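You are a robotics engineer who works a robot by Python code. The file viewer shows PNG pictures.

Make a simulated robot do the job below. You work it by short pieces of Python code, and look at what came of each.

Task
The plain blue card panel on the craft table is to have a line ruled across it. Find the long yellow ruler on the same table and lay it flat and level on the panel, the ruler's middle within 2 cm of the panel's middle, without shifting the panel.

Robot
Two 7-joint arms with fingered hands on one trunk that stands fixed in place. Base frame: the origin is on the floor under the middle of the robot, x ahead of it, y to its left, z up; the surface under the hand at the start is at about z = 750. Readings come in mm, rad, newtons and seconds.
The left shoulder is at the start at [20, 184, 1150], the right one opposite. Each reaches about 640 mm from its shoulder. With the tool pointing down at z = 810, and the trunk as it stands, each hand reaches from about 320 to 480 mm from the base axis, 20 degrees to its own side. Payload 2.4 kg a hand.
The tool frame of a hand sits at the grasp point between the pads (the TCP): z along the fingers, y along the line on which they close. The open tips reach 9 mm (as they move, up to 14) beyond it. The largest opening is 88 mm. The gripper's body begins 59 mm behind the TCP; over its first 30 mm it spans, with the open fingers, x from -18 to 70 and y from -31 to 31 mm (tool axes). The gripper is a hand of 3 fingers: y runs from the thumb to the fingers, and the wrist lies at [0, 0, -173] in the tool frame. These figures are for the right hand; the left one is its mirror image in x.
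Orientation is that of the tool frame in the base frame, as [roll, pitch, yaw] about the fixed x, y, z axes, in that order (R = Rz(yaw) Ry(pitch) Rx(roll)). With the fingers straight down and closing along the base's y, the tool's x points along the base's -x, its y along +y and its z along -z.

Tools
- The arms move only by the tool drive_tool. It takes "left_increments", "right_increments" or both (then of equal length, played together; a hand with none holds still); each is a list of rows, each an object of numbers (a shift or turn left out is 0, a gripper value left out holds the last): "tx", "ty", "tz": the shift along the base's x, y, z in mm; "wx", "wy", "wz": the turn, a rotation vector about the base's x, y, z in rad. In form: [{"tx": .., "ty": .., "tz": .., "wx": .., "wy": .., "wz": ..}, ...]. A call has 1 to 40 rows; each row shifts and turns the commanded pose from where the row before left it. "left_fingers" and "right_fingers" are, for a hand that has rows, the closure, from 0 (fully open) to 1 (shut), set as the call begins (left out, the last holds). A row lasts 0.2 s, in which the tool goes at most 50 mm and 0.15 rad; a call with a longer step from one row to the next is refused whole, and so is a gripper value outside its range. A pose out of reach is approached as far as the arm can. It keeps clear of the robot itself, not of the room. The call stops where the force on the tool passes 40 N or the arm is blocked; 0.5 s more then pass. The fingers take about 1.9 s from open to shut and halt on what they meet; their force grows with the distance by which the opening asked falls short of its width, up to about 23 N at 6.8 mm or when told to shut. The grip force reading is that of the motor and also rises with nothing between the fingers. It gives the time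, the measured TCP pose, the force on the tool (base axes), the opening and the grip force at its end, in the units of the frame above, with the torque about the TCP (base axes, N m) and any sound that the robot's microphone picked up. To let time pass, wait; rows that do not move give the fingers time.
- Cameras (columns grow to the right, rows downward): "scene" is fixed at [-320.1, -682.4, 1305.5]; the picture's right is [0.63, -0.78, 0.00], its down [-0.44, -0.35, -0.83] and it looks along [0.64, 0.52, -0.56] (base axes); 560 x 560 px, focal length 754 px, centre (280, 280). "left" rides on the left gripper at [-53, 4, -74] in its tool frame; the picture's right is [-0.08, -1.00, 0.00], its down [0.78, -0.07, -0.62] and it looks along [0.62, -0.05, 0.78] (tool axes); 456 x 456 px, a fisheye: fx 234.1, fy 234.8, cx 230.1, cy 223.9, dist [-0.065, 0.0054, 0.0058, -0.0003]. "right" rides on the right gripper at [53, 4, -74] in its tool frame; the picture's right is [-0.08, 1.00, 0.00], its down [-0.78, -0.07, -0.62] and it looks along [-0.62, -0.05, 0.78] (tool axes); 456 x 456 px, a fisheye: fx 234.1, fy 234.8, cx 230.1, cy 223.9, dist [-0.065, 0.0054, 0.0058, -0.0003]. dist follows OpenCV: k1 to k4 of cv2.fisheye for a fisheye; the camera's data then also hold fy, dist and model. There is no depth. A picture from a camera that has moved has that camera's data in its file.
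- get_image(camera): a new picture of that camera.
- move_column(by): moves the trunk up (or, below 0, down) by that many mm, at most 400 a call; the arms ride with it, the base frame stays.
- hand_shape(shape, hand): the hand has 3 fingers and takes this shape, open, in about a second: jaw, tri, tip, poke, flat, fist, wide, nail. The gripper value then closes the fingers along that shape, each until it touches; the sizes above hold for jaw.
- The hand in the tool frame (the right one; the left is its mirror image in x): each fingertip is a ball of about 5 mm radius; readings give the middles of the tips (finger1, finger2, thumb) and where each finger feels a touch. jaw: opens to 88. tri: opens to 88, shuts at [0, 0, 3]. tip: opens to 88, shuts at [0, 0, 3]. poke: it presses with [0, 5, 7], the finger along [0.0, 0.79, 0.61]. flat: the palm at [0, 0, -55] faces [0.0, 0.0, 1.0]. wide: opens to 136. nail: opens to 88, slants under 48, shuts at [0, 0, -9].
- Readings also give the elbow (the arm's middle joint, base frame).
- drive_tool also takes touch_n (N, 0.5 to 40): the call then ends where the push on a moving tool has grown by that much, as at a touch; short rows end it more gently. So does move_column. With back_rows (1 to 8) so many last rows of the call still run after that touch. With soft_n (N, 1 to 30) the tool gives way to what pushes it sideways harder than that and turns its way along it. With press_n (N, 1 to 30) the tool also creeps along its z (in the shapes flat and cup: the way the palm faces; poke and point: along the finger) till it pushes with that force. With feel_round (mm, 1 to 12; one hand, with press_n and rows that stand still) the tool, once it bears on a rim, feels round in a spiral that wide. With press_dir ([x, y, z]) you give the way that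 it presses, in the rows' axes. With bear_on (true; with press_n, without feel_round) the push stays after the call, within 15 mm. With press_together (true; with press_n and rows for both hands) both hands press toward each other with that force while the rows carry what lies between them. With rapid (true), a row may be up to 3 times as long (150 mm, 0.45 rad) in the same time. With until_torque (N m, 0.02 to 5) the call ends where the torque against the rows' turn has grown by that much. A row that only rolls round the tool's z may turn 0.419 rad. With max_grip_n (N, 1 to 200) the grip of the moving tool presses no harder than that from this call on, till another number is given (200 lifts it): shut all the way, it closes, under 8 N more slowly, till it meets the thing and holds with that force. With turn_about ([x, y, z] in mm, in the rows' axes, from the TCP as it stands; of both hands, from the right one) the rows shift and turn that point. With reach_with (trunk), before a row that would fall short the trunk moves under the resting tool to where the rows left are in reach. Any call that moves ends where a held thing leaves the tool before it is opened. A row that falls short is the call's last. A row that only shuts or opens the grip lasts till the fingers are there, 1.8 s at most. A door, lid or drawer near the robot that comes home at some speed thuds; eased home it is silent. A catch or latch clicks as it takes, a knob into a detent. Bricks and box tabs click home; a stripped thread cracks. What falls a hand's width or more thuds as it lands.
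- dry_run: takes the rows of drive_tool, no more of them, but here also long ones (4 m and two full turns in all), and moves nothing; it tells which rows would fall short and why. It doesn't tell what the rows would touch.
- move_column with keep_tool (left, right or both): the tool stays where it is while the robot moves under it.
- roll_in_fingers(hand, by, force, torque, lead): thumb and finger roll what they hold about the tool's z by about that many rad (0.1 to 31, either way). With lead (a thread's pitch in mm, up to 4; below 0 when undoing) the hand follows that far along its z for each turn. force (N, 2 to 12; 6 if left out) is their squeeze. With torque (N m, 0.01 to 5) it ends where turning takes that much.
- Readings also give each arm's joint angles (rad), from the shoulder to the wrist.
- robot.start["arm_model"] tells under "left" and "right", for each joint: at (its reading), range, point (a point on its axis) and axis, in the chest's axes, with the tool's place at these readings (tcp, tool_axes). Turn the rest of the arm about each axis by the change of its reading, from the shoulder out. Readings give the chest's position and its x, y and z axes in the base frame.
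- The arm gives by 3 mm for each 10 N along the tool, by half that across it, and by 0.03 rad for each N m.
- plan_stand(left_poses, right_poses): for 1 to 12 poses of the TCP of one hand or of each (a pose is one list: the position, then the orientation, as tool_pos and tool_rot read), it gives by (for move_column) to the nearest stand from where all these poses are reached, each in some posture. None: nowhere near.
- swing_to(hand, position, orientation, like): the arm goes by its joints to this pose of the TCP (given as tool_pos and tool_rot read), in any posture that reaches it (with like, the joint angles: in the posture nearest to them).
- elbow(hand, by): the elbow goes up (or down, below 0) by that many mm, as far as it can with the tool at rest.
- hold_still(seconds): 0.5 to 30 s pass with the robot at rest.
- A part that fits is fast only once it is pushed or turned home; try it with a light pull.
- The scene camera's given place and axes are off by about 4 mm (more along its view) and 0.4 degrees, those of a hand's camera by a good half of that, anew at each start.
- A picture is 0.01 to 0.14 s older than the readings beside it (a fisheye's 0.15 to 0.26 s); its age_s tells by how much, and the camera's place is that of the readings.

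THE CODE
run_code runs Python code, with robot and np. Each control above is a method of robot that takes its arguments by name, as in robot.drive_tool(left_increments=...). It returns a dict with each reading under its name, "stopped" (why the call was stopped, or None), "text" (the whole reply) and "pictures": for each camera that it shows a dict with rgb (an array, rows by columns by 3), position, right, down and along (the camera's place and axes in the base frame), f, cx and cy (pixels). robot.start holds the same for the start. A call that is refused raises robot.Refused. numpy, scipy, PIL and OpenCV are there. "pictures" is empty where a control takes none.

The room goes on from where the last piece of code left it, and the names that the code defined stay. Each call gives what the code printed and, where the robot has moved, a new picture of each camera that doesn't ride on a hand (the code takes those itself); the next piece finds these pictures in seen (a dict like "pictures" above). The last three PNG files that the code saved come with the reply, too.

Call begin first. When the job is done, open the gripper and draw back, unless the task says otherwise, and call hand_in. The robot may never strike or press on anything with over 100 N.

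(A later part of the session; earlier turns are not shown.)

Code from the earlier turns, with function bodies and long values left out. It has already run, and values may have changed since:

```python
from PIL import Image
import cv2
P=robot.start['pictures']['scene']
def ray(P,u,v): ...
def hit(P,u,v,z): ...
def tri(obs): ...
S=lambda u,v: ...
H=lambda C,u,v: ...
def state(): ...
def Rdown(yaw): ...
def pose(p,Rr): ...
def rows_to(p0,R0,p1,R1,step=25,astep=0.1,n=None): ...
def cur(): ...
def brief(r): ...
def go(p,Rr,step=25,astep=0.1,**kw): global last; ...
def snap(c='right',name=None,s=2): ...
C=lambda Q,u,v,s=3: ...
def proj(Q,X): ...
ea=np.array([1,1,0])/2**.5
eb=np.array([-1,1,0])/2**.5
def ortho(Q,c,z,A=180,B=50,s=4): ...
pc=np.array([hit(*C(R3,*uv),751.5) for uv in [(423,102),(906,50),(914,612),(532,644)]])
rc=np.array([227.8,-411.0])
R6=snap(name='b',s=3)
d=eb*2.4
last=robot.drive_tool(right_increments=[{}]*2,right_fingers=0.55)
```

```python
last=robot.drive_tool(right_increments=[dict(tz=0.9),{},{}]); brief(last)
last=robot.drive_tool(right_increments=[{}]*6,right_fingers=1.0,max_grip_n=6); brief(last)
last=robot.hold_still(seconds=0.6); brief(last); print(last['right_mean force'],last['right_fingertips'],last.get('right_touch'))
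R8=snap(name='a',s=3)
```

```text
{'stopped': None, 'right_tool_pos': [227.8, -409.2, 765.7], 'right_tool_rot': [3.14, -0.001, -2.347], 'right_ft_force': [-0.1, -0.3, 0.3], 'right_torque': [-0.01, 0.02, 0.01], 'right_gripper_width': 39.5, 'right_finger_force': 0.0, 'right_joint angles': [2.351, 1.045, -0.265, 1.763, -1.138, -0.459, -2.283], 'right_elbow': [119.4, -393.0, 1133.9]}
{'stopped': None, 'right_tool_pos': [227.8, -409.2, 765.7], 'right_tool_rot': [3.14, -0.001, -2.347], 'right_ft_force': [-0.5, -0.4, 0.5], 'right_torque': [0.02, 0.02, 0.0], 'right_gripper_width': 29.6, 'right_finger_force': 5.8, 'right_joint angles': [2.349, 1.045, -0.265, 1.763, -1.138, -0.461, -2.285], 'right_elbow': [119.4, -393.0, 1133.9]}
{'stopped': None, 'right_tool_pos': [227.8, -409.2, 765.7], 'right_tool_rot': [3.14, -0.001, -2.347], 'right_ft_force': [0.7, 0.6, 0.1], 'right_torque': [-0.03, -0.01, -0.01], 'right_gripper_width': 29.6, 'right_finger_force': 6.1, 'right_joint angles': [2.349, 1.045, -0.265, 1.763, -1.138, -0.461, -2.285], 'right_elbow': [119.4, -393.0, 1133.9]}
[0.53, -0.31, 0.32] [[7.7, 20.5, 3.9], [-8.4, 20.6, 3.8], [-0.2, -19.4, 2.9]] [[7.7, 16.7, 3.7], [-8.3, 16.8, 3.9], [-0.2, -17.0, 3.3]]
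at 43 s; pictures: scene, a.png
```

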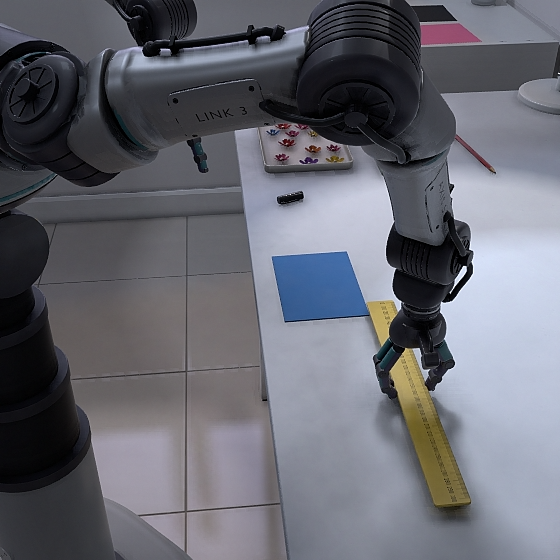

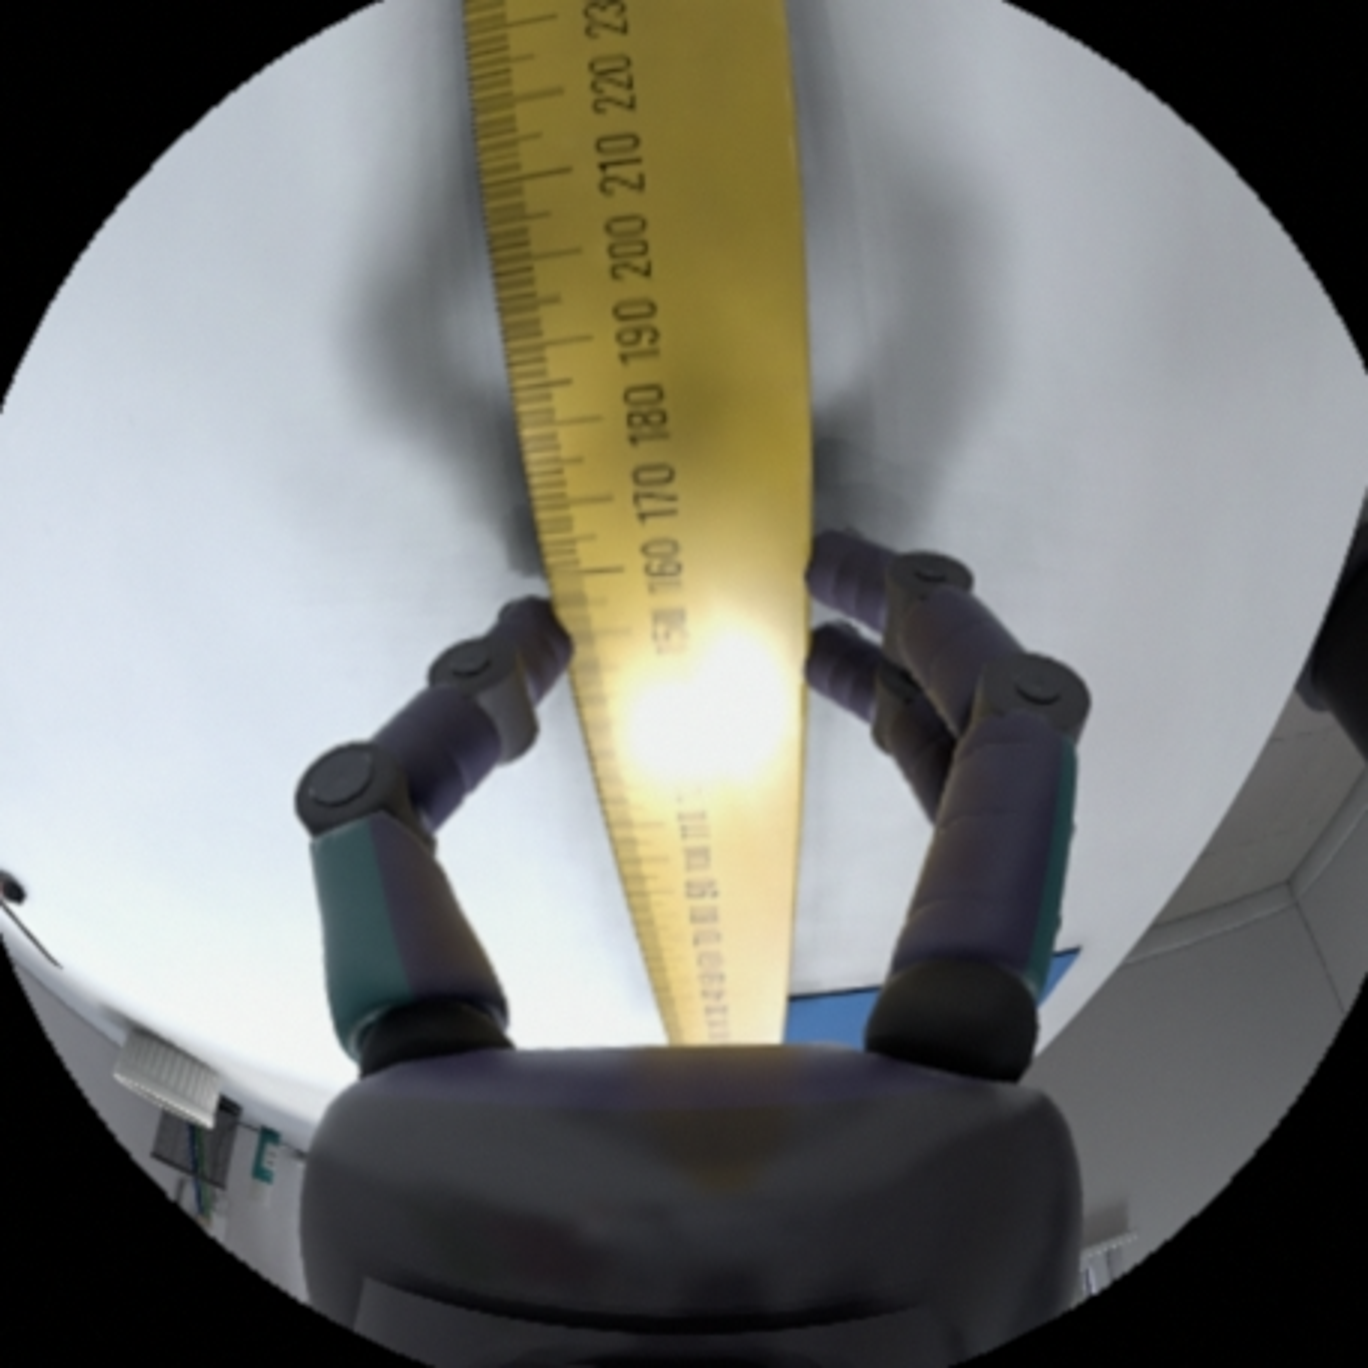

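```python
last=robot.drive_tool(right_increments=[dict(tz=1.5)]*4+[dict(tz=3)]*7+[{}]); brief(last)
last=robot.hold_still(seconds=1.0); brief(last); print(last['right_mean force'],last['right_fingertips'],last.get('right_touch'))
R9=snap(name='a',s=2)
Q=robot.get_image(camera='scene')['pictures']['scene']
Image.fromarray(Q['rgb']).crop((240,220,520,560)).resize((1120,1360),Image.BICUBIC).save('s.png')
```

```text
{'stopped': None, 'right_tool_pos': [226.5, -408.9, 792.8], 'right_tool_rot': [3.14, -0.001, -2.347], 'right_ft_force': [-1.1, 0.1, -0.2], 'right_torque': [0.0, 0.01, 0.03], 'right_gripper_width': 29.6, 'right_finger_force': 5.6, 'right_joint angles': [2.529, 1.012, -0.377, 1.824, -1.098, -0.511, -2.316], 'right_elbow': [106.7, -392.7, 1152.1]}
{'stopped': None, 'right_tool_pos': [226.5, -408.9, 792.7], 'right_tool_rot': [3.14, -0.001, -2.347], 'right_ft_force': [0.4, 0.3, 0.8], 'right_torque': [-0.01, 0.02, 0.02], 'right_gripper_width': 29.6, 'right_finger_force': 5.7, 'right_joint angles': [2.529, 1.012, -0.377, 1.824, -1.098, -0.511, -2.316], 'right_elbow': [106.7, -392.7, 1152.1]}
[-0.06, -0.04, -0.27] [[7.7, 20.5, 3.9], [-8.4, 20.6, 3.8], [-0.2, -19.4, 2.9]] [[7.9, 16.7, 4.9], [-8.7, 16.6, 3.8], [-0.2, -17.5, 2.5]]
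at 46 s; pictures: scene, a.png, s.png
```

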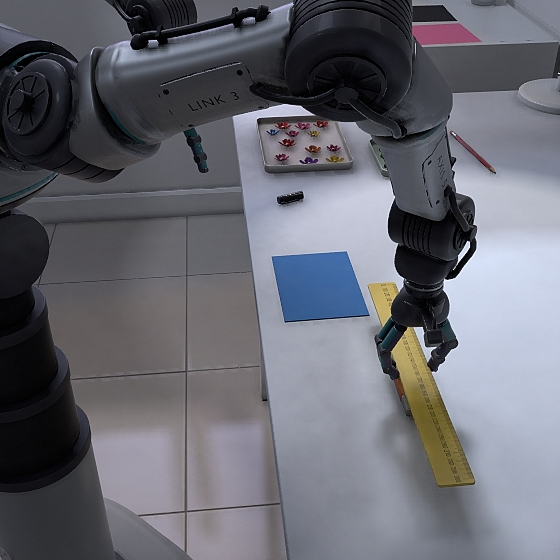

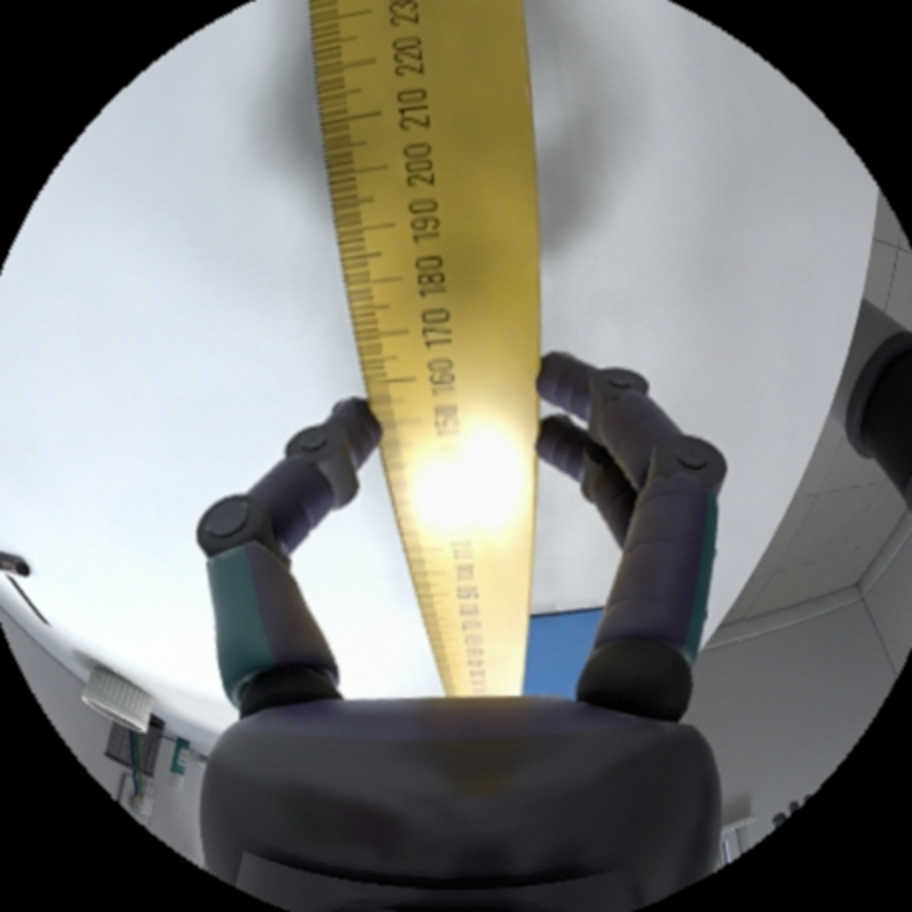

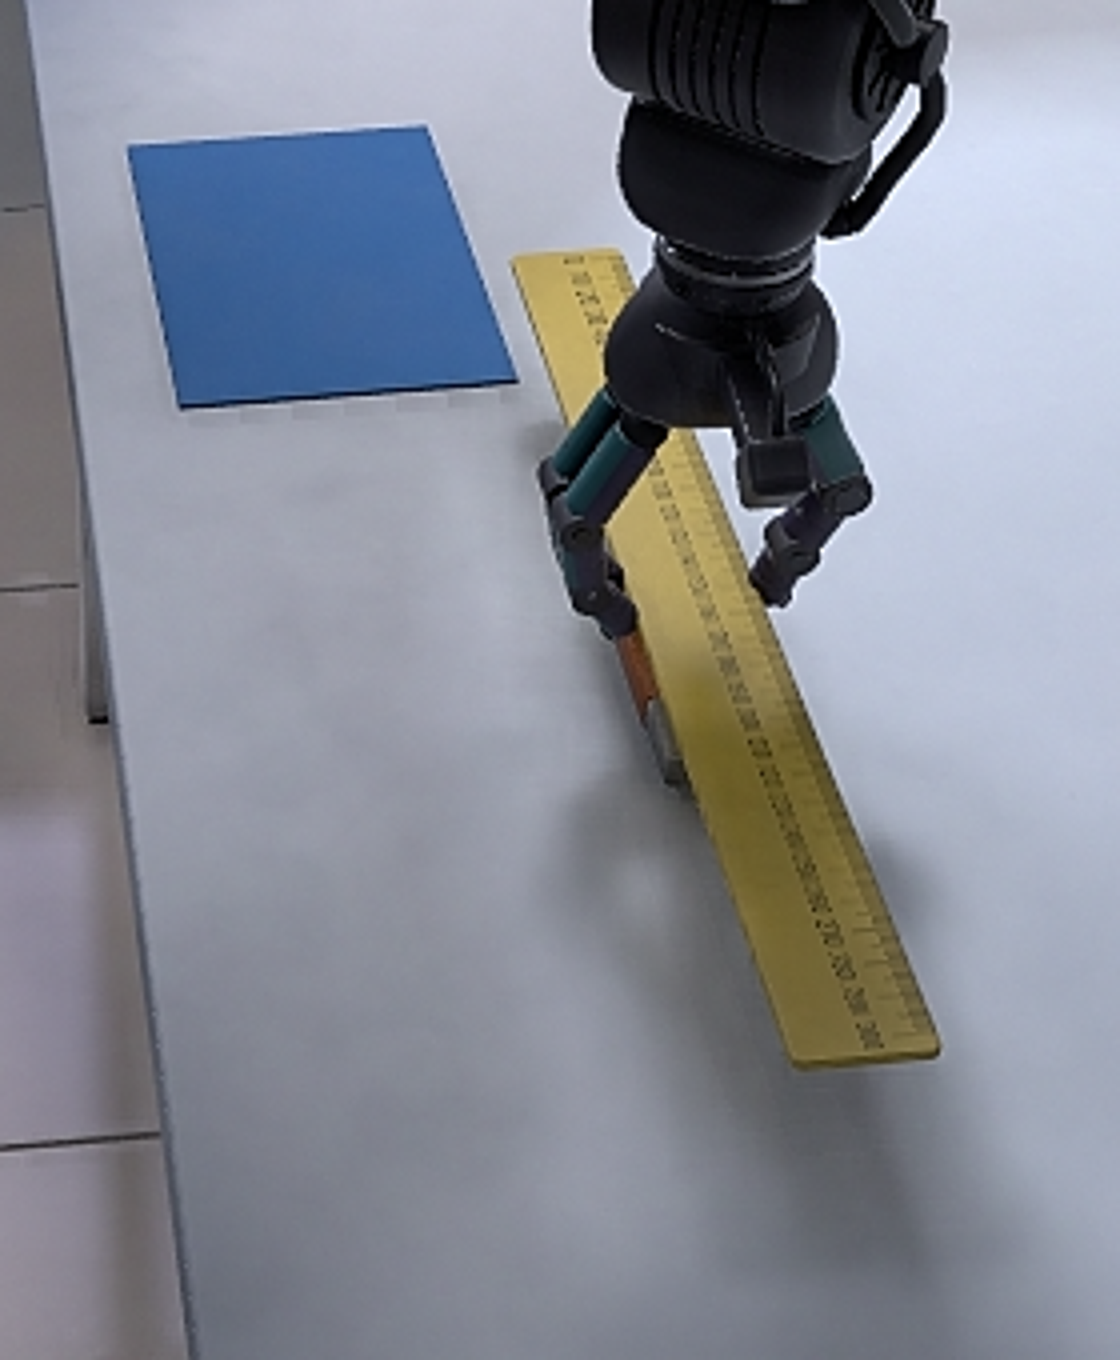

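```python
print('cap',hit(P,290,198,755))
d1=pc[2]-pc[1];d2=pc[3]-pc[0];print(np.degrees(np.arctan2(d1[1],d1[0])),np.degrees(np.arctan2(d2[1],d2[0])))
pm=np.array([333.2,-209.0])
go([*pm,793],Rdown(45.7),step=10)
last=robot.hold_still(seconds=0.7); brief(last); print(last['right_fingertips'],last.get('right_touch'))
R10=snap(name='a',s=2)
L10=snap('left',name='b',s=2)
Q=robot.get_image(camera='scene')['pictures']['scene']
Image.fromarray(Q['rgb']).crop((220,150,480,440)).resize((1040,1160),Image.BICUBIC).save('s.png')
```

```text
cap [493.90749951 -39.95179464 755.        ]
45.93560788758385 45.57753315383089
{'stopped': None, 'right_tool_pos': [331.5, -209.7, 793.5], 'right_tool_rot': [3.14, -0.001, -2.347], 'right_ft_force': [-0.1, 0.2, -1.6], 'right_torque': [-0.01, 0.01, 0.0], 'right_gripper_width': 28.9, 'right_finger_force': 6.0, 'right_joint angles': [2.075, 0.349, 0.216, 1.782, -0.904, -0.459, -1.716], 'right_elbow': [231.8, -262.1, 1157.6]}
{'stopped': None, 'right_tool_pos': [331.7, -209.7, 793.0], 'right_tool_rot': [3.14, -0.001, -2.347], 'right_ft_force': [-0.4, -1.1, -0.1], 'right_torque': [-0.01, 0.0, -0.01], 'right_gripper_width': 28.9, 'right_finger_force': 6.2, 'right_joint angles': [2.073, 0.349, 0.216, 1.78, -0.904, -0.459, -1.716], 'right_elbow': [232.7, -261.8, 1156.1]}
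[[7.7, 20.5, 3.9], [-8.4, 20.6, 3.8], [-0.2, -19.4, 2.9]] [[7.2, 16.6, 4.0], [-8.2, 17.0, 4.0], [0.0, -16.5, 2.6]]
at 52 s; pictures: scene, a.png, b.png, s.png
```

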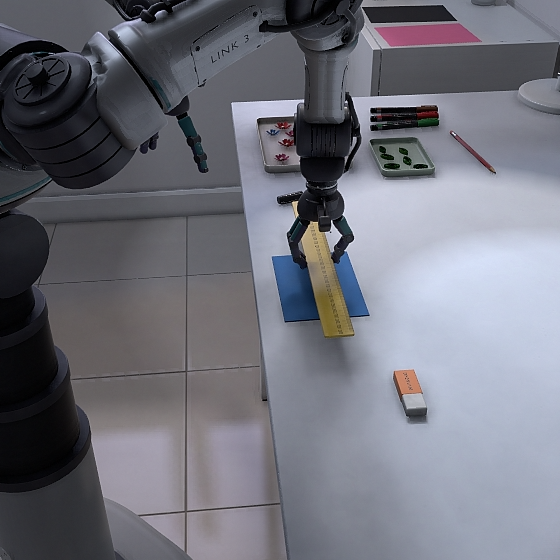

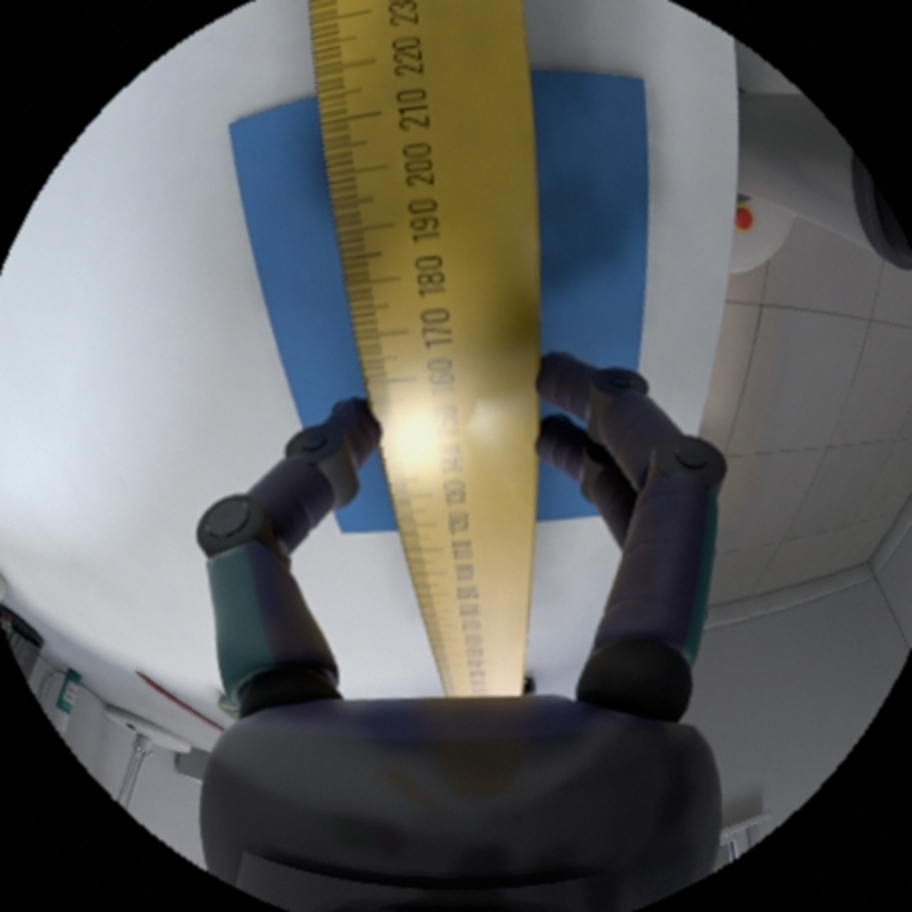

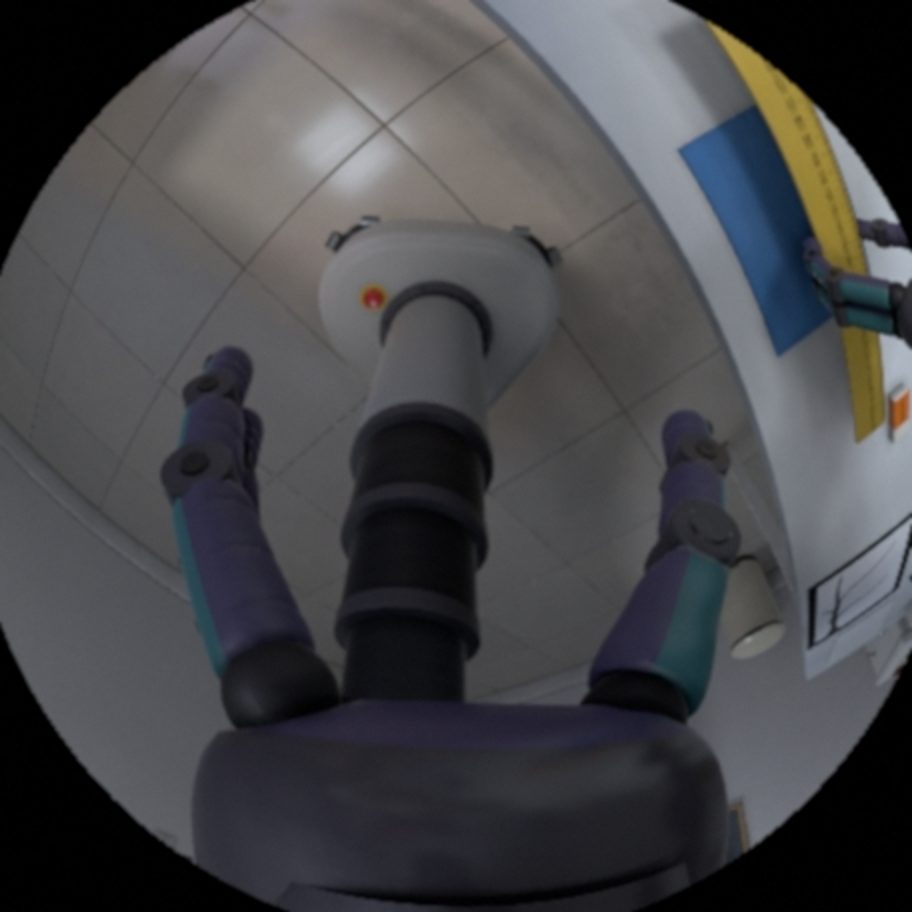

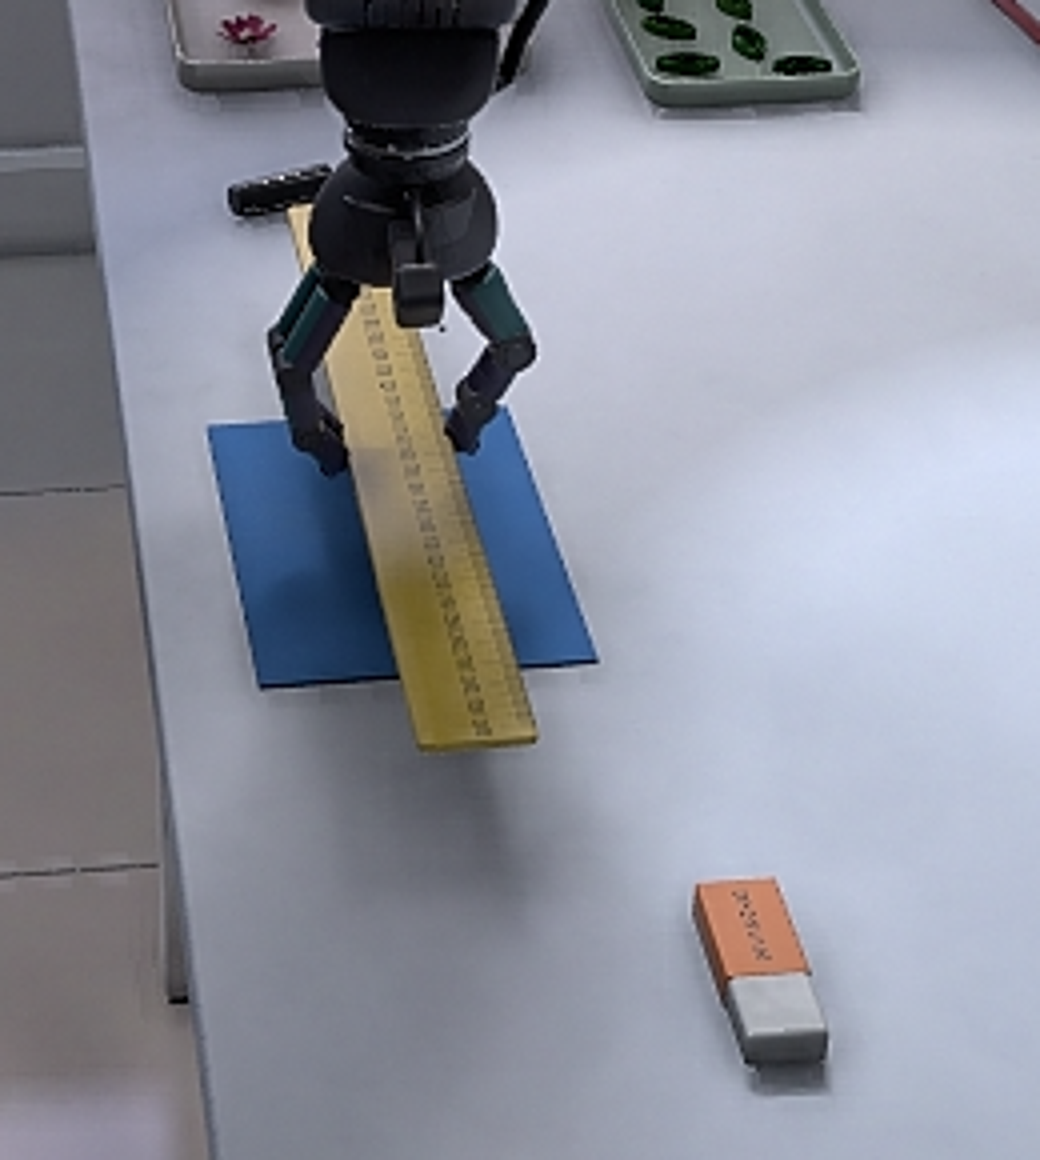

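```python
print('p3,p4,p2',[hit(*C(R10,*uv,2),751.5).round(1) for uv in [(229,125),(643,79),(341,532)]])
go([*pm,768],Rdown(45.7),step=3)
last=robot.drive_tool(right_increments=[{'tz':-0.6}]*16,touch_n=1.5); brief(last)
last=robot.hold_still(seconds=0.6); brief(last); print(last['right_mean force'],last['right_fingertips'],last.get('right_touch'))
R11=snap(name='a',s=2)
Q=robot.get_image(camera='scene')['pictures']['scene']
Image.fromarray(Q['rgb']).crop((220,150,480,440)).resize((1040,1160),Image.BICUBIC).save('s.png')
```

```text
p3,p4,p2 [array([ 319.1, -295.5,  751.5]), array([ 244.7, -223.8,  751.5]), array([ 420.2, -191.8,  751.5])]
{'stopped': None, 'right_tool_pos': [333.6, -208.7, 768.2], 'right_tool_rot': [-3.135, -0.004, -2.341], 'right_ft_force': [-0.7, 0.2, -1.1], 'right_torque': [-0.01, -0.03, 0.0], 'right_gripper_width': 28.9, 'right_finger_force': 5.6, 'right_joint angles': [1.981, 0.316, 0.206, 1.723, -0.922, -0.407, -1.703], 'right_elbow': [239.1, -252.7, 1137.1]}
{'stopped': "stopped in row 11 (right hand): the force on the tool changed by as much as was asked; the commanded pose now lies on the row's line, as far along as the tool got", 'right_tool_pos': [334.7, -209.8, 760.8], 'right_tool_rot': [-3.137, -0.003, -2.339], 'right_ft_force': [0.3, 0.0, 0.6], 'right_torque': [0.06, -0.01, 0.01], 'right_gripper_width': 28.9, 'right_finger_force': 6.1, 'right_joint angles': [1.957, 0.311, 0.208, 1.705, -0.925, -0.396, -1.702], 'right_elbow': [242.1, -252.8, 1133.0]}
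{'stopped': None, 'right_tool_pos': [334.7, -209.8, 760.8], 'right_tool_rot': [-3.137, -0.003, -2.339], 'right_ft_force': [0.9, 0.0, 0.7], 'right_torque': [0.03, 0.01, -0.04], 'right_gripper_width': 28.9, 'right_finger_force': 5.7, 'right_joint angles': [1.957, 0.311, 0.208, 1.705, -0.925, -0.396, -1.702], 'right_elbow': [242.1, -252.8, 1133.0]}
[-0.13, -0.15, 0.6] [[7.7, 20.5, 3.9], [-8.4, 20.6, 3.8], [-0.2, -19.4, 2.9]] [[7.7, 17.0, 4.9], [-7.0, 17.4, 5.2], [-0.5, -17.0, 3.2]]
at 58 s; pictures: scene, a.png, s.png
```

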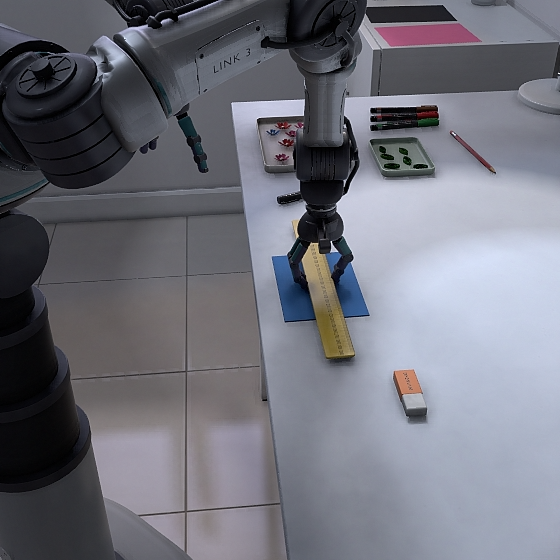

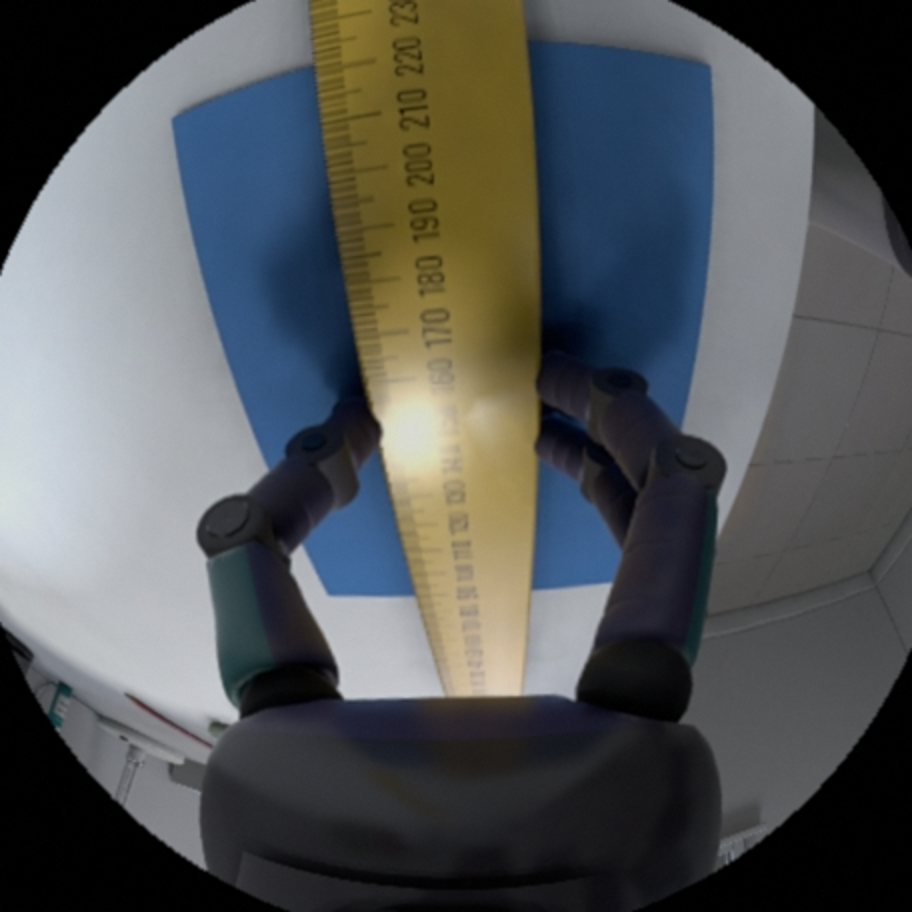

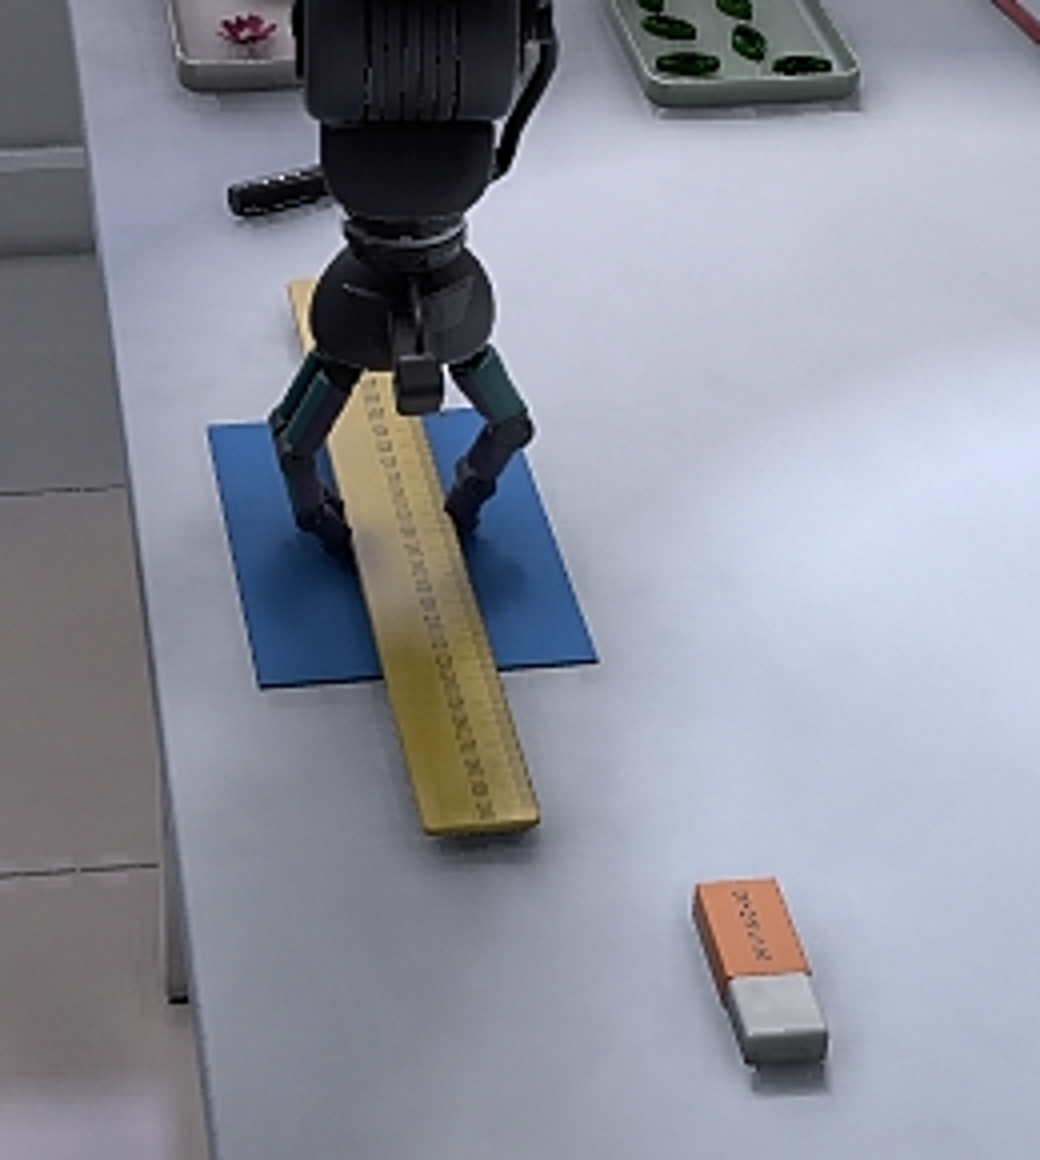

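```python
last=robot.drive_tool(right_increments=[dict(tz=0.7),dict(tz=0.6),{},{},{}]); brief(last); print(last.get('right_touch'))
last=robot.drive_tool(right_increments=[{}]*4,right_fingers=0.55); brief(last); print(last['right_fingertips'],last.get('right_touch'), [l for l in last['text'].split('\n') if 'sound' in l or 'heard' in l])
last=robot.hold_still(seconds=0.6)
R12=snap(name='a',s=2)
Q=robot.get_image(camera='scene')['pictures']['scene']
Image.fromarray(Q['rgb']).crop((220,150,480,440)).resize((1040,1160),Image.BICUBIC).save('s.png')
```

```text
{'stopped': None, 'right_tool_pos': [334.8, -208.1, 763.2], 'right_tool_rot': [-3.137, -0.003, -2.339], 'right_ft_force': [0.7, 0.3, -0.6], 'right_torque': [0.01, -0.01, 0.03], 'right_gripper_width': 28.9, 'right_finger_force': 6.1, 'right_joint angles': [1.96, 0.312, 0.208, 1.707, -0.923, -0.4, -1.702], 'right_elbow': [242.7, -252.8, 1134.6]}
[[7.7, 17.1, 3.7], [-8.4, 17.3, 3.7], [1.0, -16.2, 2.1]]
{'stopped': None, 'right_tool_pos': [334.8, -208.1, 763.3], 'right_tool_rot': [-3.137, -0.003, -2.339], 'right_ft_force': [-0.1, 0.4, -0.6], 'right_torque': [0.02, 0.01, 0.04], 'right_gripper_width': 39.6, 'right_finger_force': 0.0, 'right_joint angles': [1.96, 0.312, 0.208, 1.707, -0.923, -0.4, -1.702], 'right_elbow': [242.7, -252.8, 1134.6]}
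[[8.6, 25.7, 4.5], [-8.3, 25.0, 3.9], [0.9, -25.5, 1.7]] None []
at 61 s; pictures: scene, a.png, s.png
```

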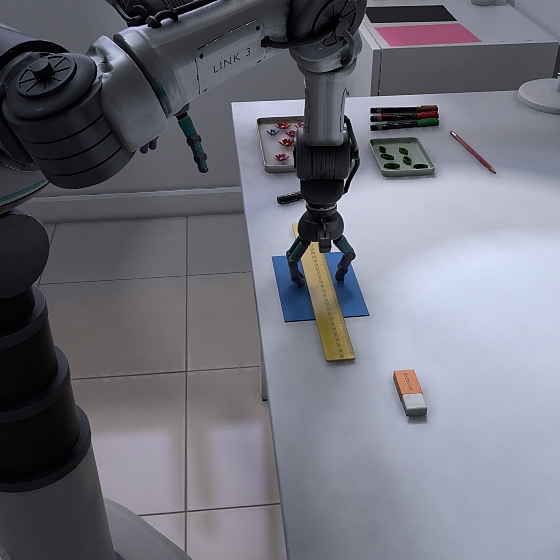

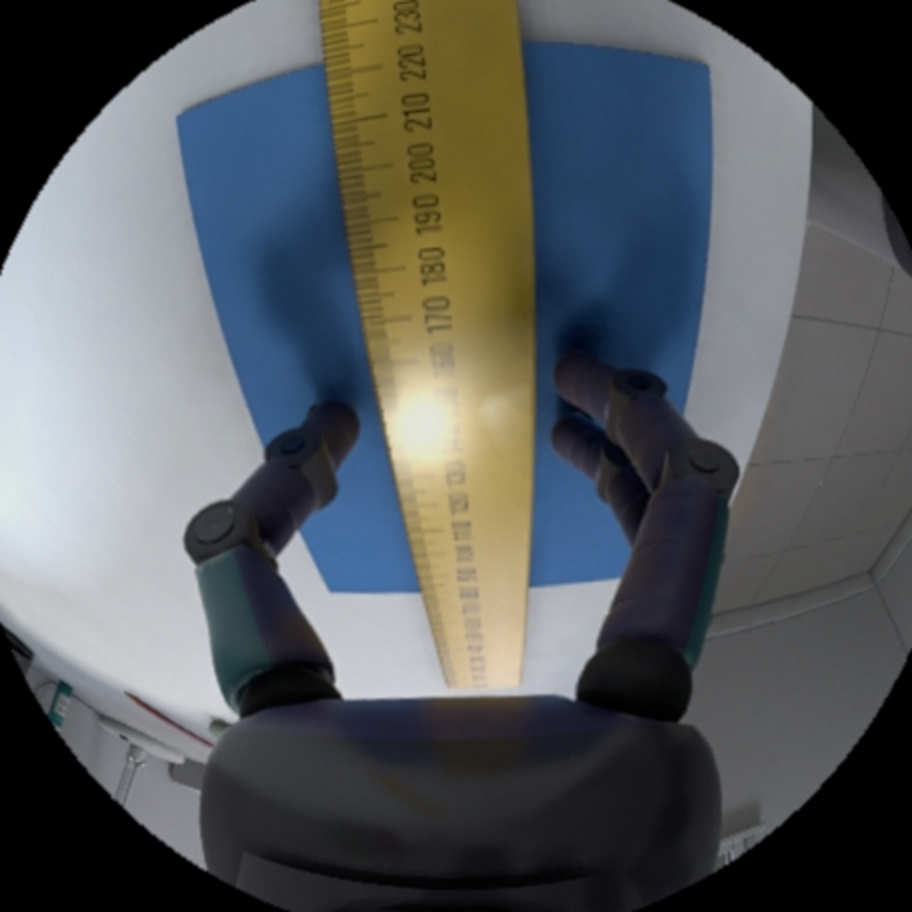

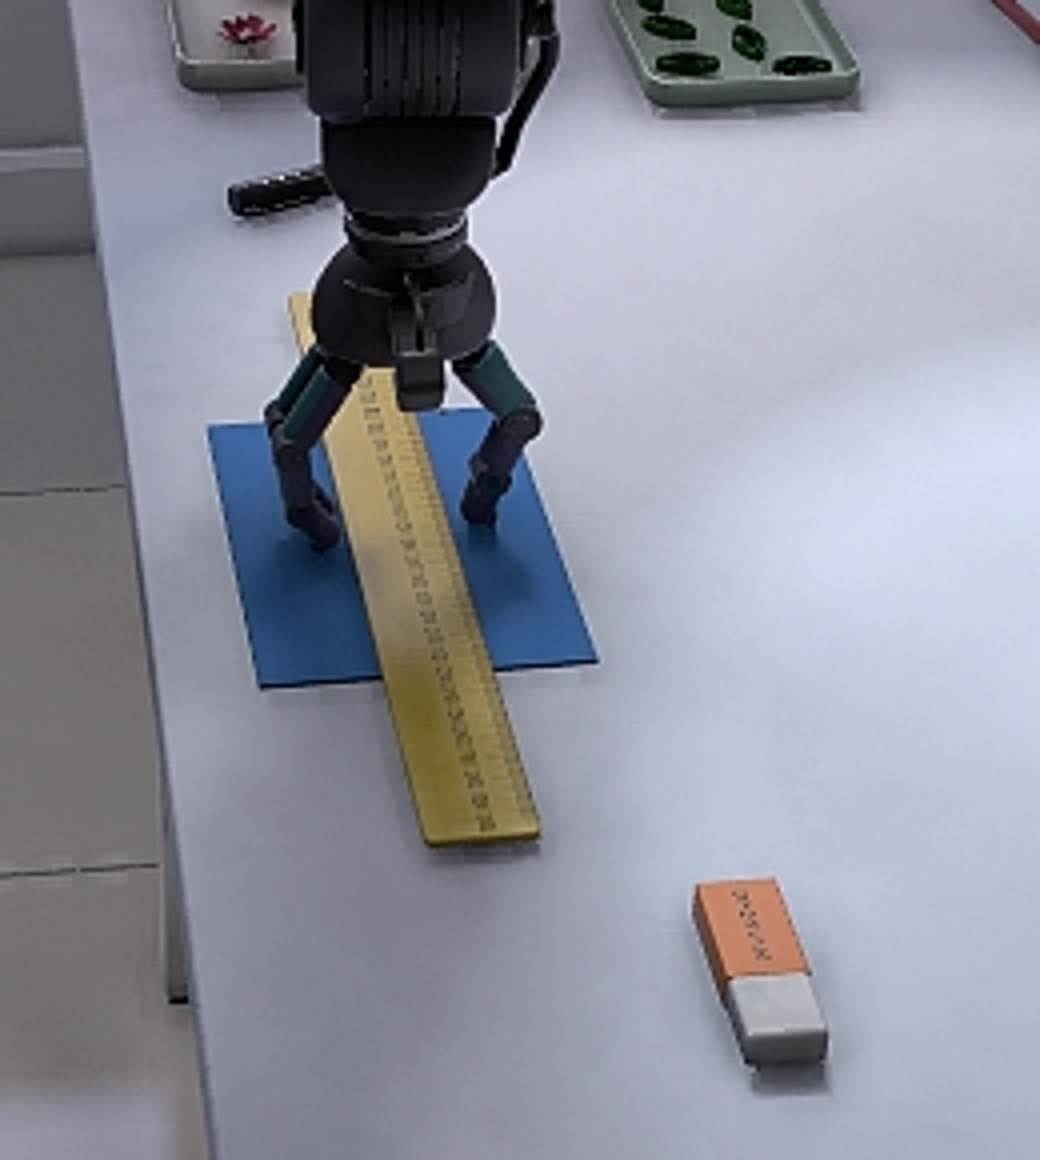

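```python
last=robot.drive_tool(right_increments=[dict(tz=4)]*3+[dict(tz=12)]*5); brief(last)
last=robot.drive_tool(right_increments=[{}],right_fingers=0.0)
last=robot.hold_still(seconds=0.6)
R13=robot.get_image(camera='right')['pictures']['right']
go([330,-260,930],Rdown(45),step=20)
last=robot.move_column(by=80)
last=robot.hold_still(seconds=1.0); brief(last)
R14=snap(name='a',s=2)
Q=robot.get_image(camera='scene')['pictures']['scene']
Image.fromarray(Q['rgb']).crop((220,150,480,440)).resize((1040,1160),Image.BICUBIC).save('s.png')
Image.fromarray(np.vstack([ortho(X,pm,753,B=70,s=3) for X in (Q,R13,P)])).save('o.png')
def centre(X,z,kind):
    im=ortho(X,pm,z,B=70,s=3); hsv=cv2.cvtColor(im,cv2.COLOR_RGB2HSV)
    m=((hsv[...,0]>98)&(hsv[...,0]<115)&(hsv[...,1]>110)&(hsv[...,2]>55)) if kind=='b' else ((hsv[...,0]>12)&(hsv[...,0]<35)&(hsv[...,1]>45))
    m=cv2.morphologyEx(m.astype(np.uint8),cv2.MORPH_OPEN,np.ones((5,5),np.uint8))
    ys,xs=np.nonzero(m); (cx,cy),(w,h),an=cv2.minAreaRect(np.stack([xs,ys],1).astype(np.float32))
    return np.round([cx/3-180,70-cy/3,w/3,h/3,an],1)
print('panel before',centre(P,751.5,'b'),'panel now',centre(Q,751.5,'b'),'ruler',centre(Q,754,'y'))
```

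```text
{'stopped': None, 'right_tool_pos': [333.5, -208.7, 835.7], 'right_tool_rot': [-3.137, -0.003, -2.339], 'right_ft_force': [0.1, 0.0, 1.2], 'right_torque': [-0.02, 0.02, -0.02], 'right_gripper_width': 39.6, 'right_finger_force': 0.1, 'right_joint angles': [2.222, 0.379, 0.236, 1.841, -0.869, -0.565, -1.749], 'right_elbow': [212.3, -267.6, 1186.0]}
{'stopped': None, 'right_tool_pos': [330.6, -261.0, 929.7], 'right_tool_rot': [3.138, 0.005, -2.355], 'right_ft_force': [0.5, 0.1, -0.1], 'right_torque': [0.01, 0.02, 0.0], 'right_gripper_width': 87.9, 'right_finger_force': 0.0, 'right_joint angles': [2.562, 0.595, 0.19, 1.836, -0.791, -0.904, -1.972], 'right_elbow': [150.4, -314.3, 1227.2]}
{'stopped': None, 'right_tool_pos': [330.4, -260.7, 1008.8], 'right_tool_rot': [3.139, 0.005, -2.357], 'right_ft_force': [-0.7, 0.5, -0.3], 'right_torque': [0.03, -0.02, 0.0], 'right_gripper_width': 87.9, 'right_finger_force': 0.2, 'right_joint angles': [2.56, 0.599, 0.192, 1.838, -0.798, -0.902, -1.967], 'right_elbow': [151.9, -316.5, 1303.1]}
panel before [  1.   -3.4 104.7 149.5  89.1] panel now [  1.   -3.4 104.7 149.5  89.1] ruler [ 3.000e-01 -5.600e+00  3.400e+01  3.146e+02  8.940e+01]
at 69 s; pictures: scene, a.png, s.png, o.png
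```

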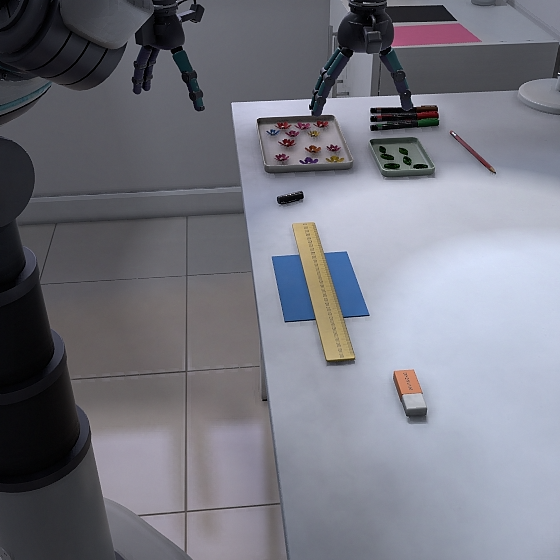

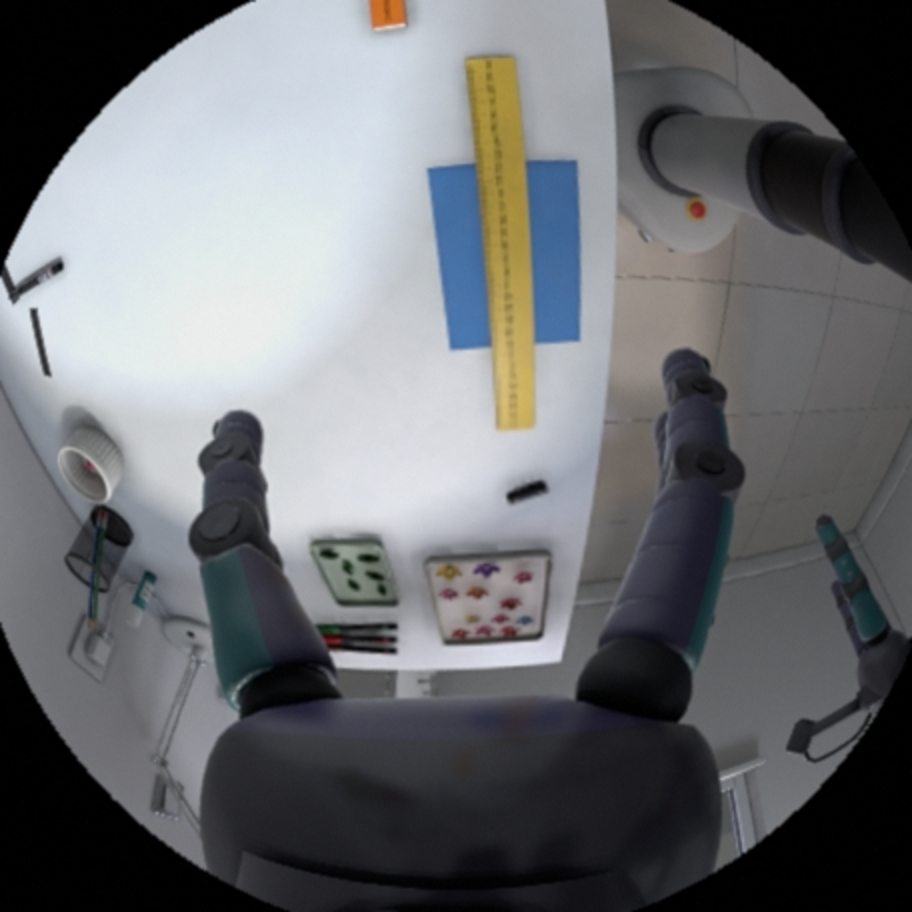

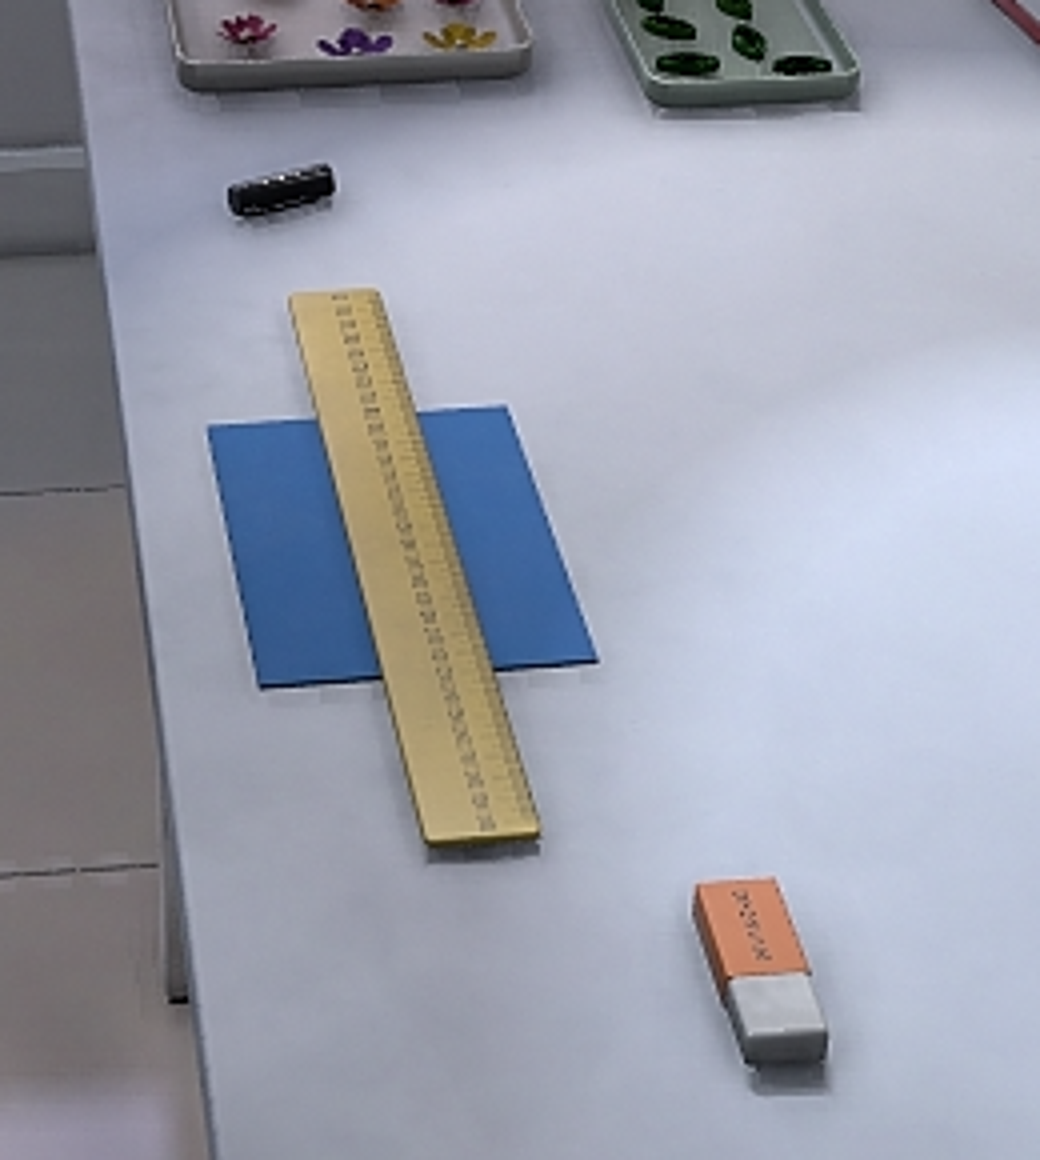

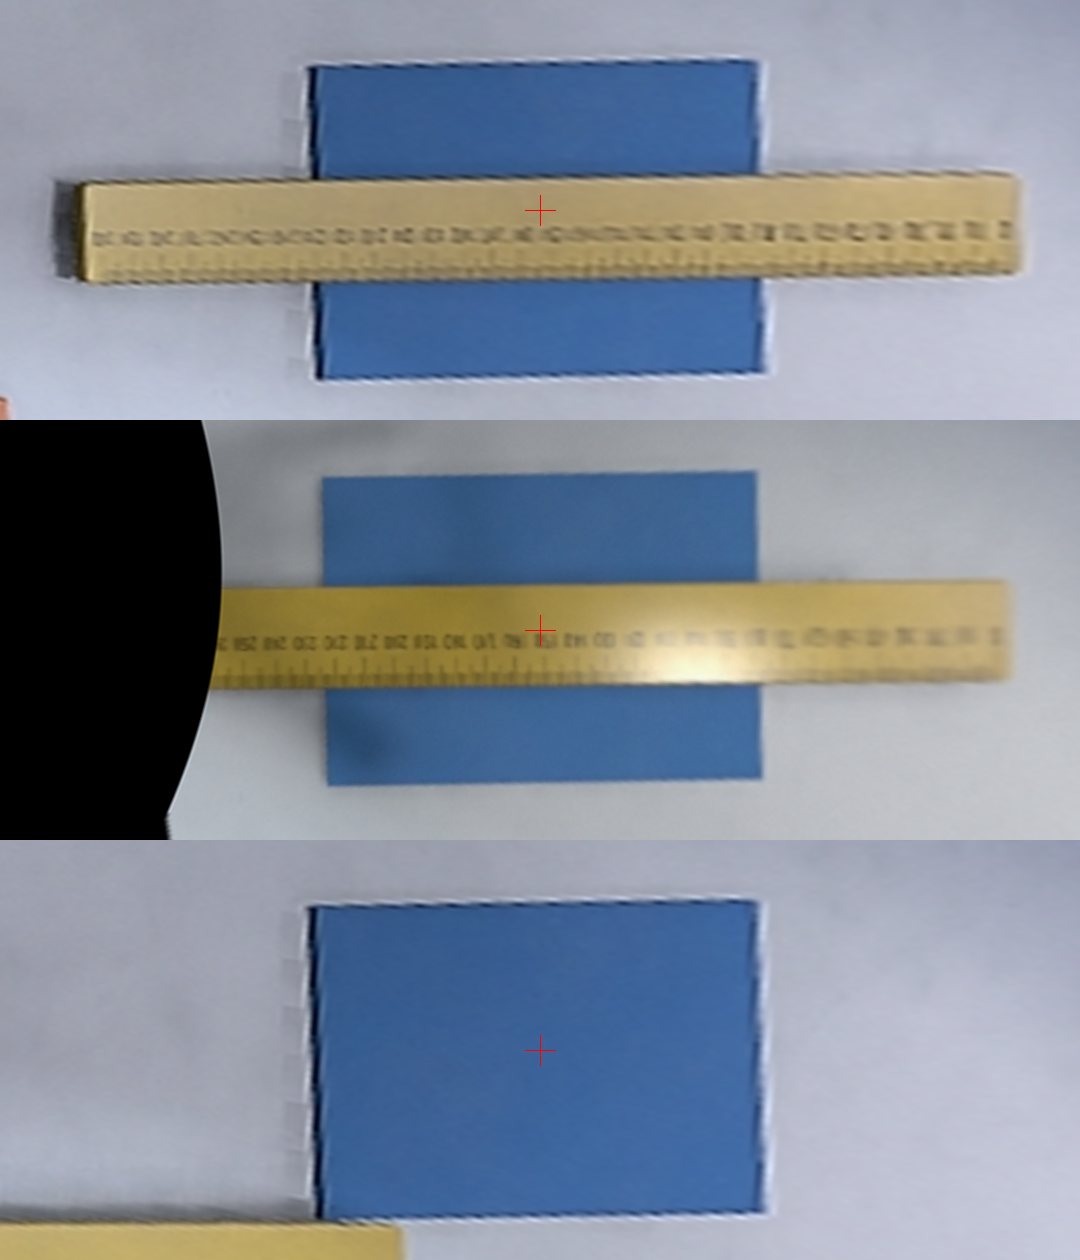

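Request:
hand_in()

```text
Handed in.
```

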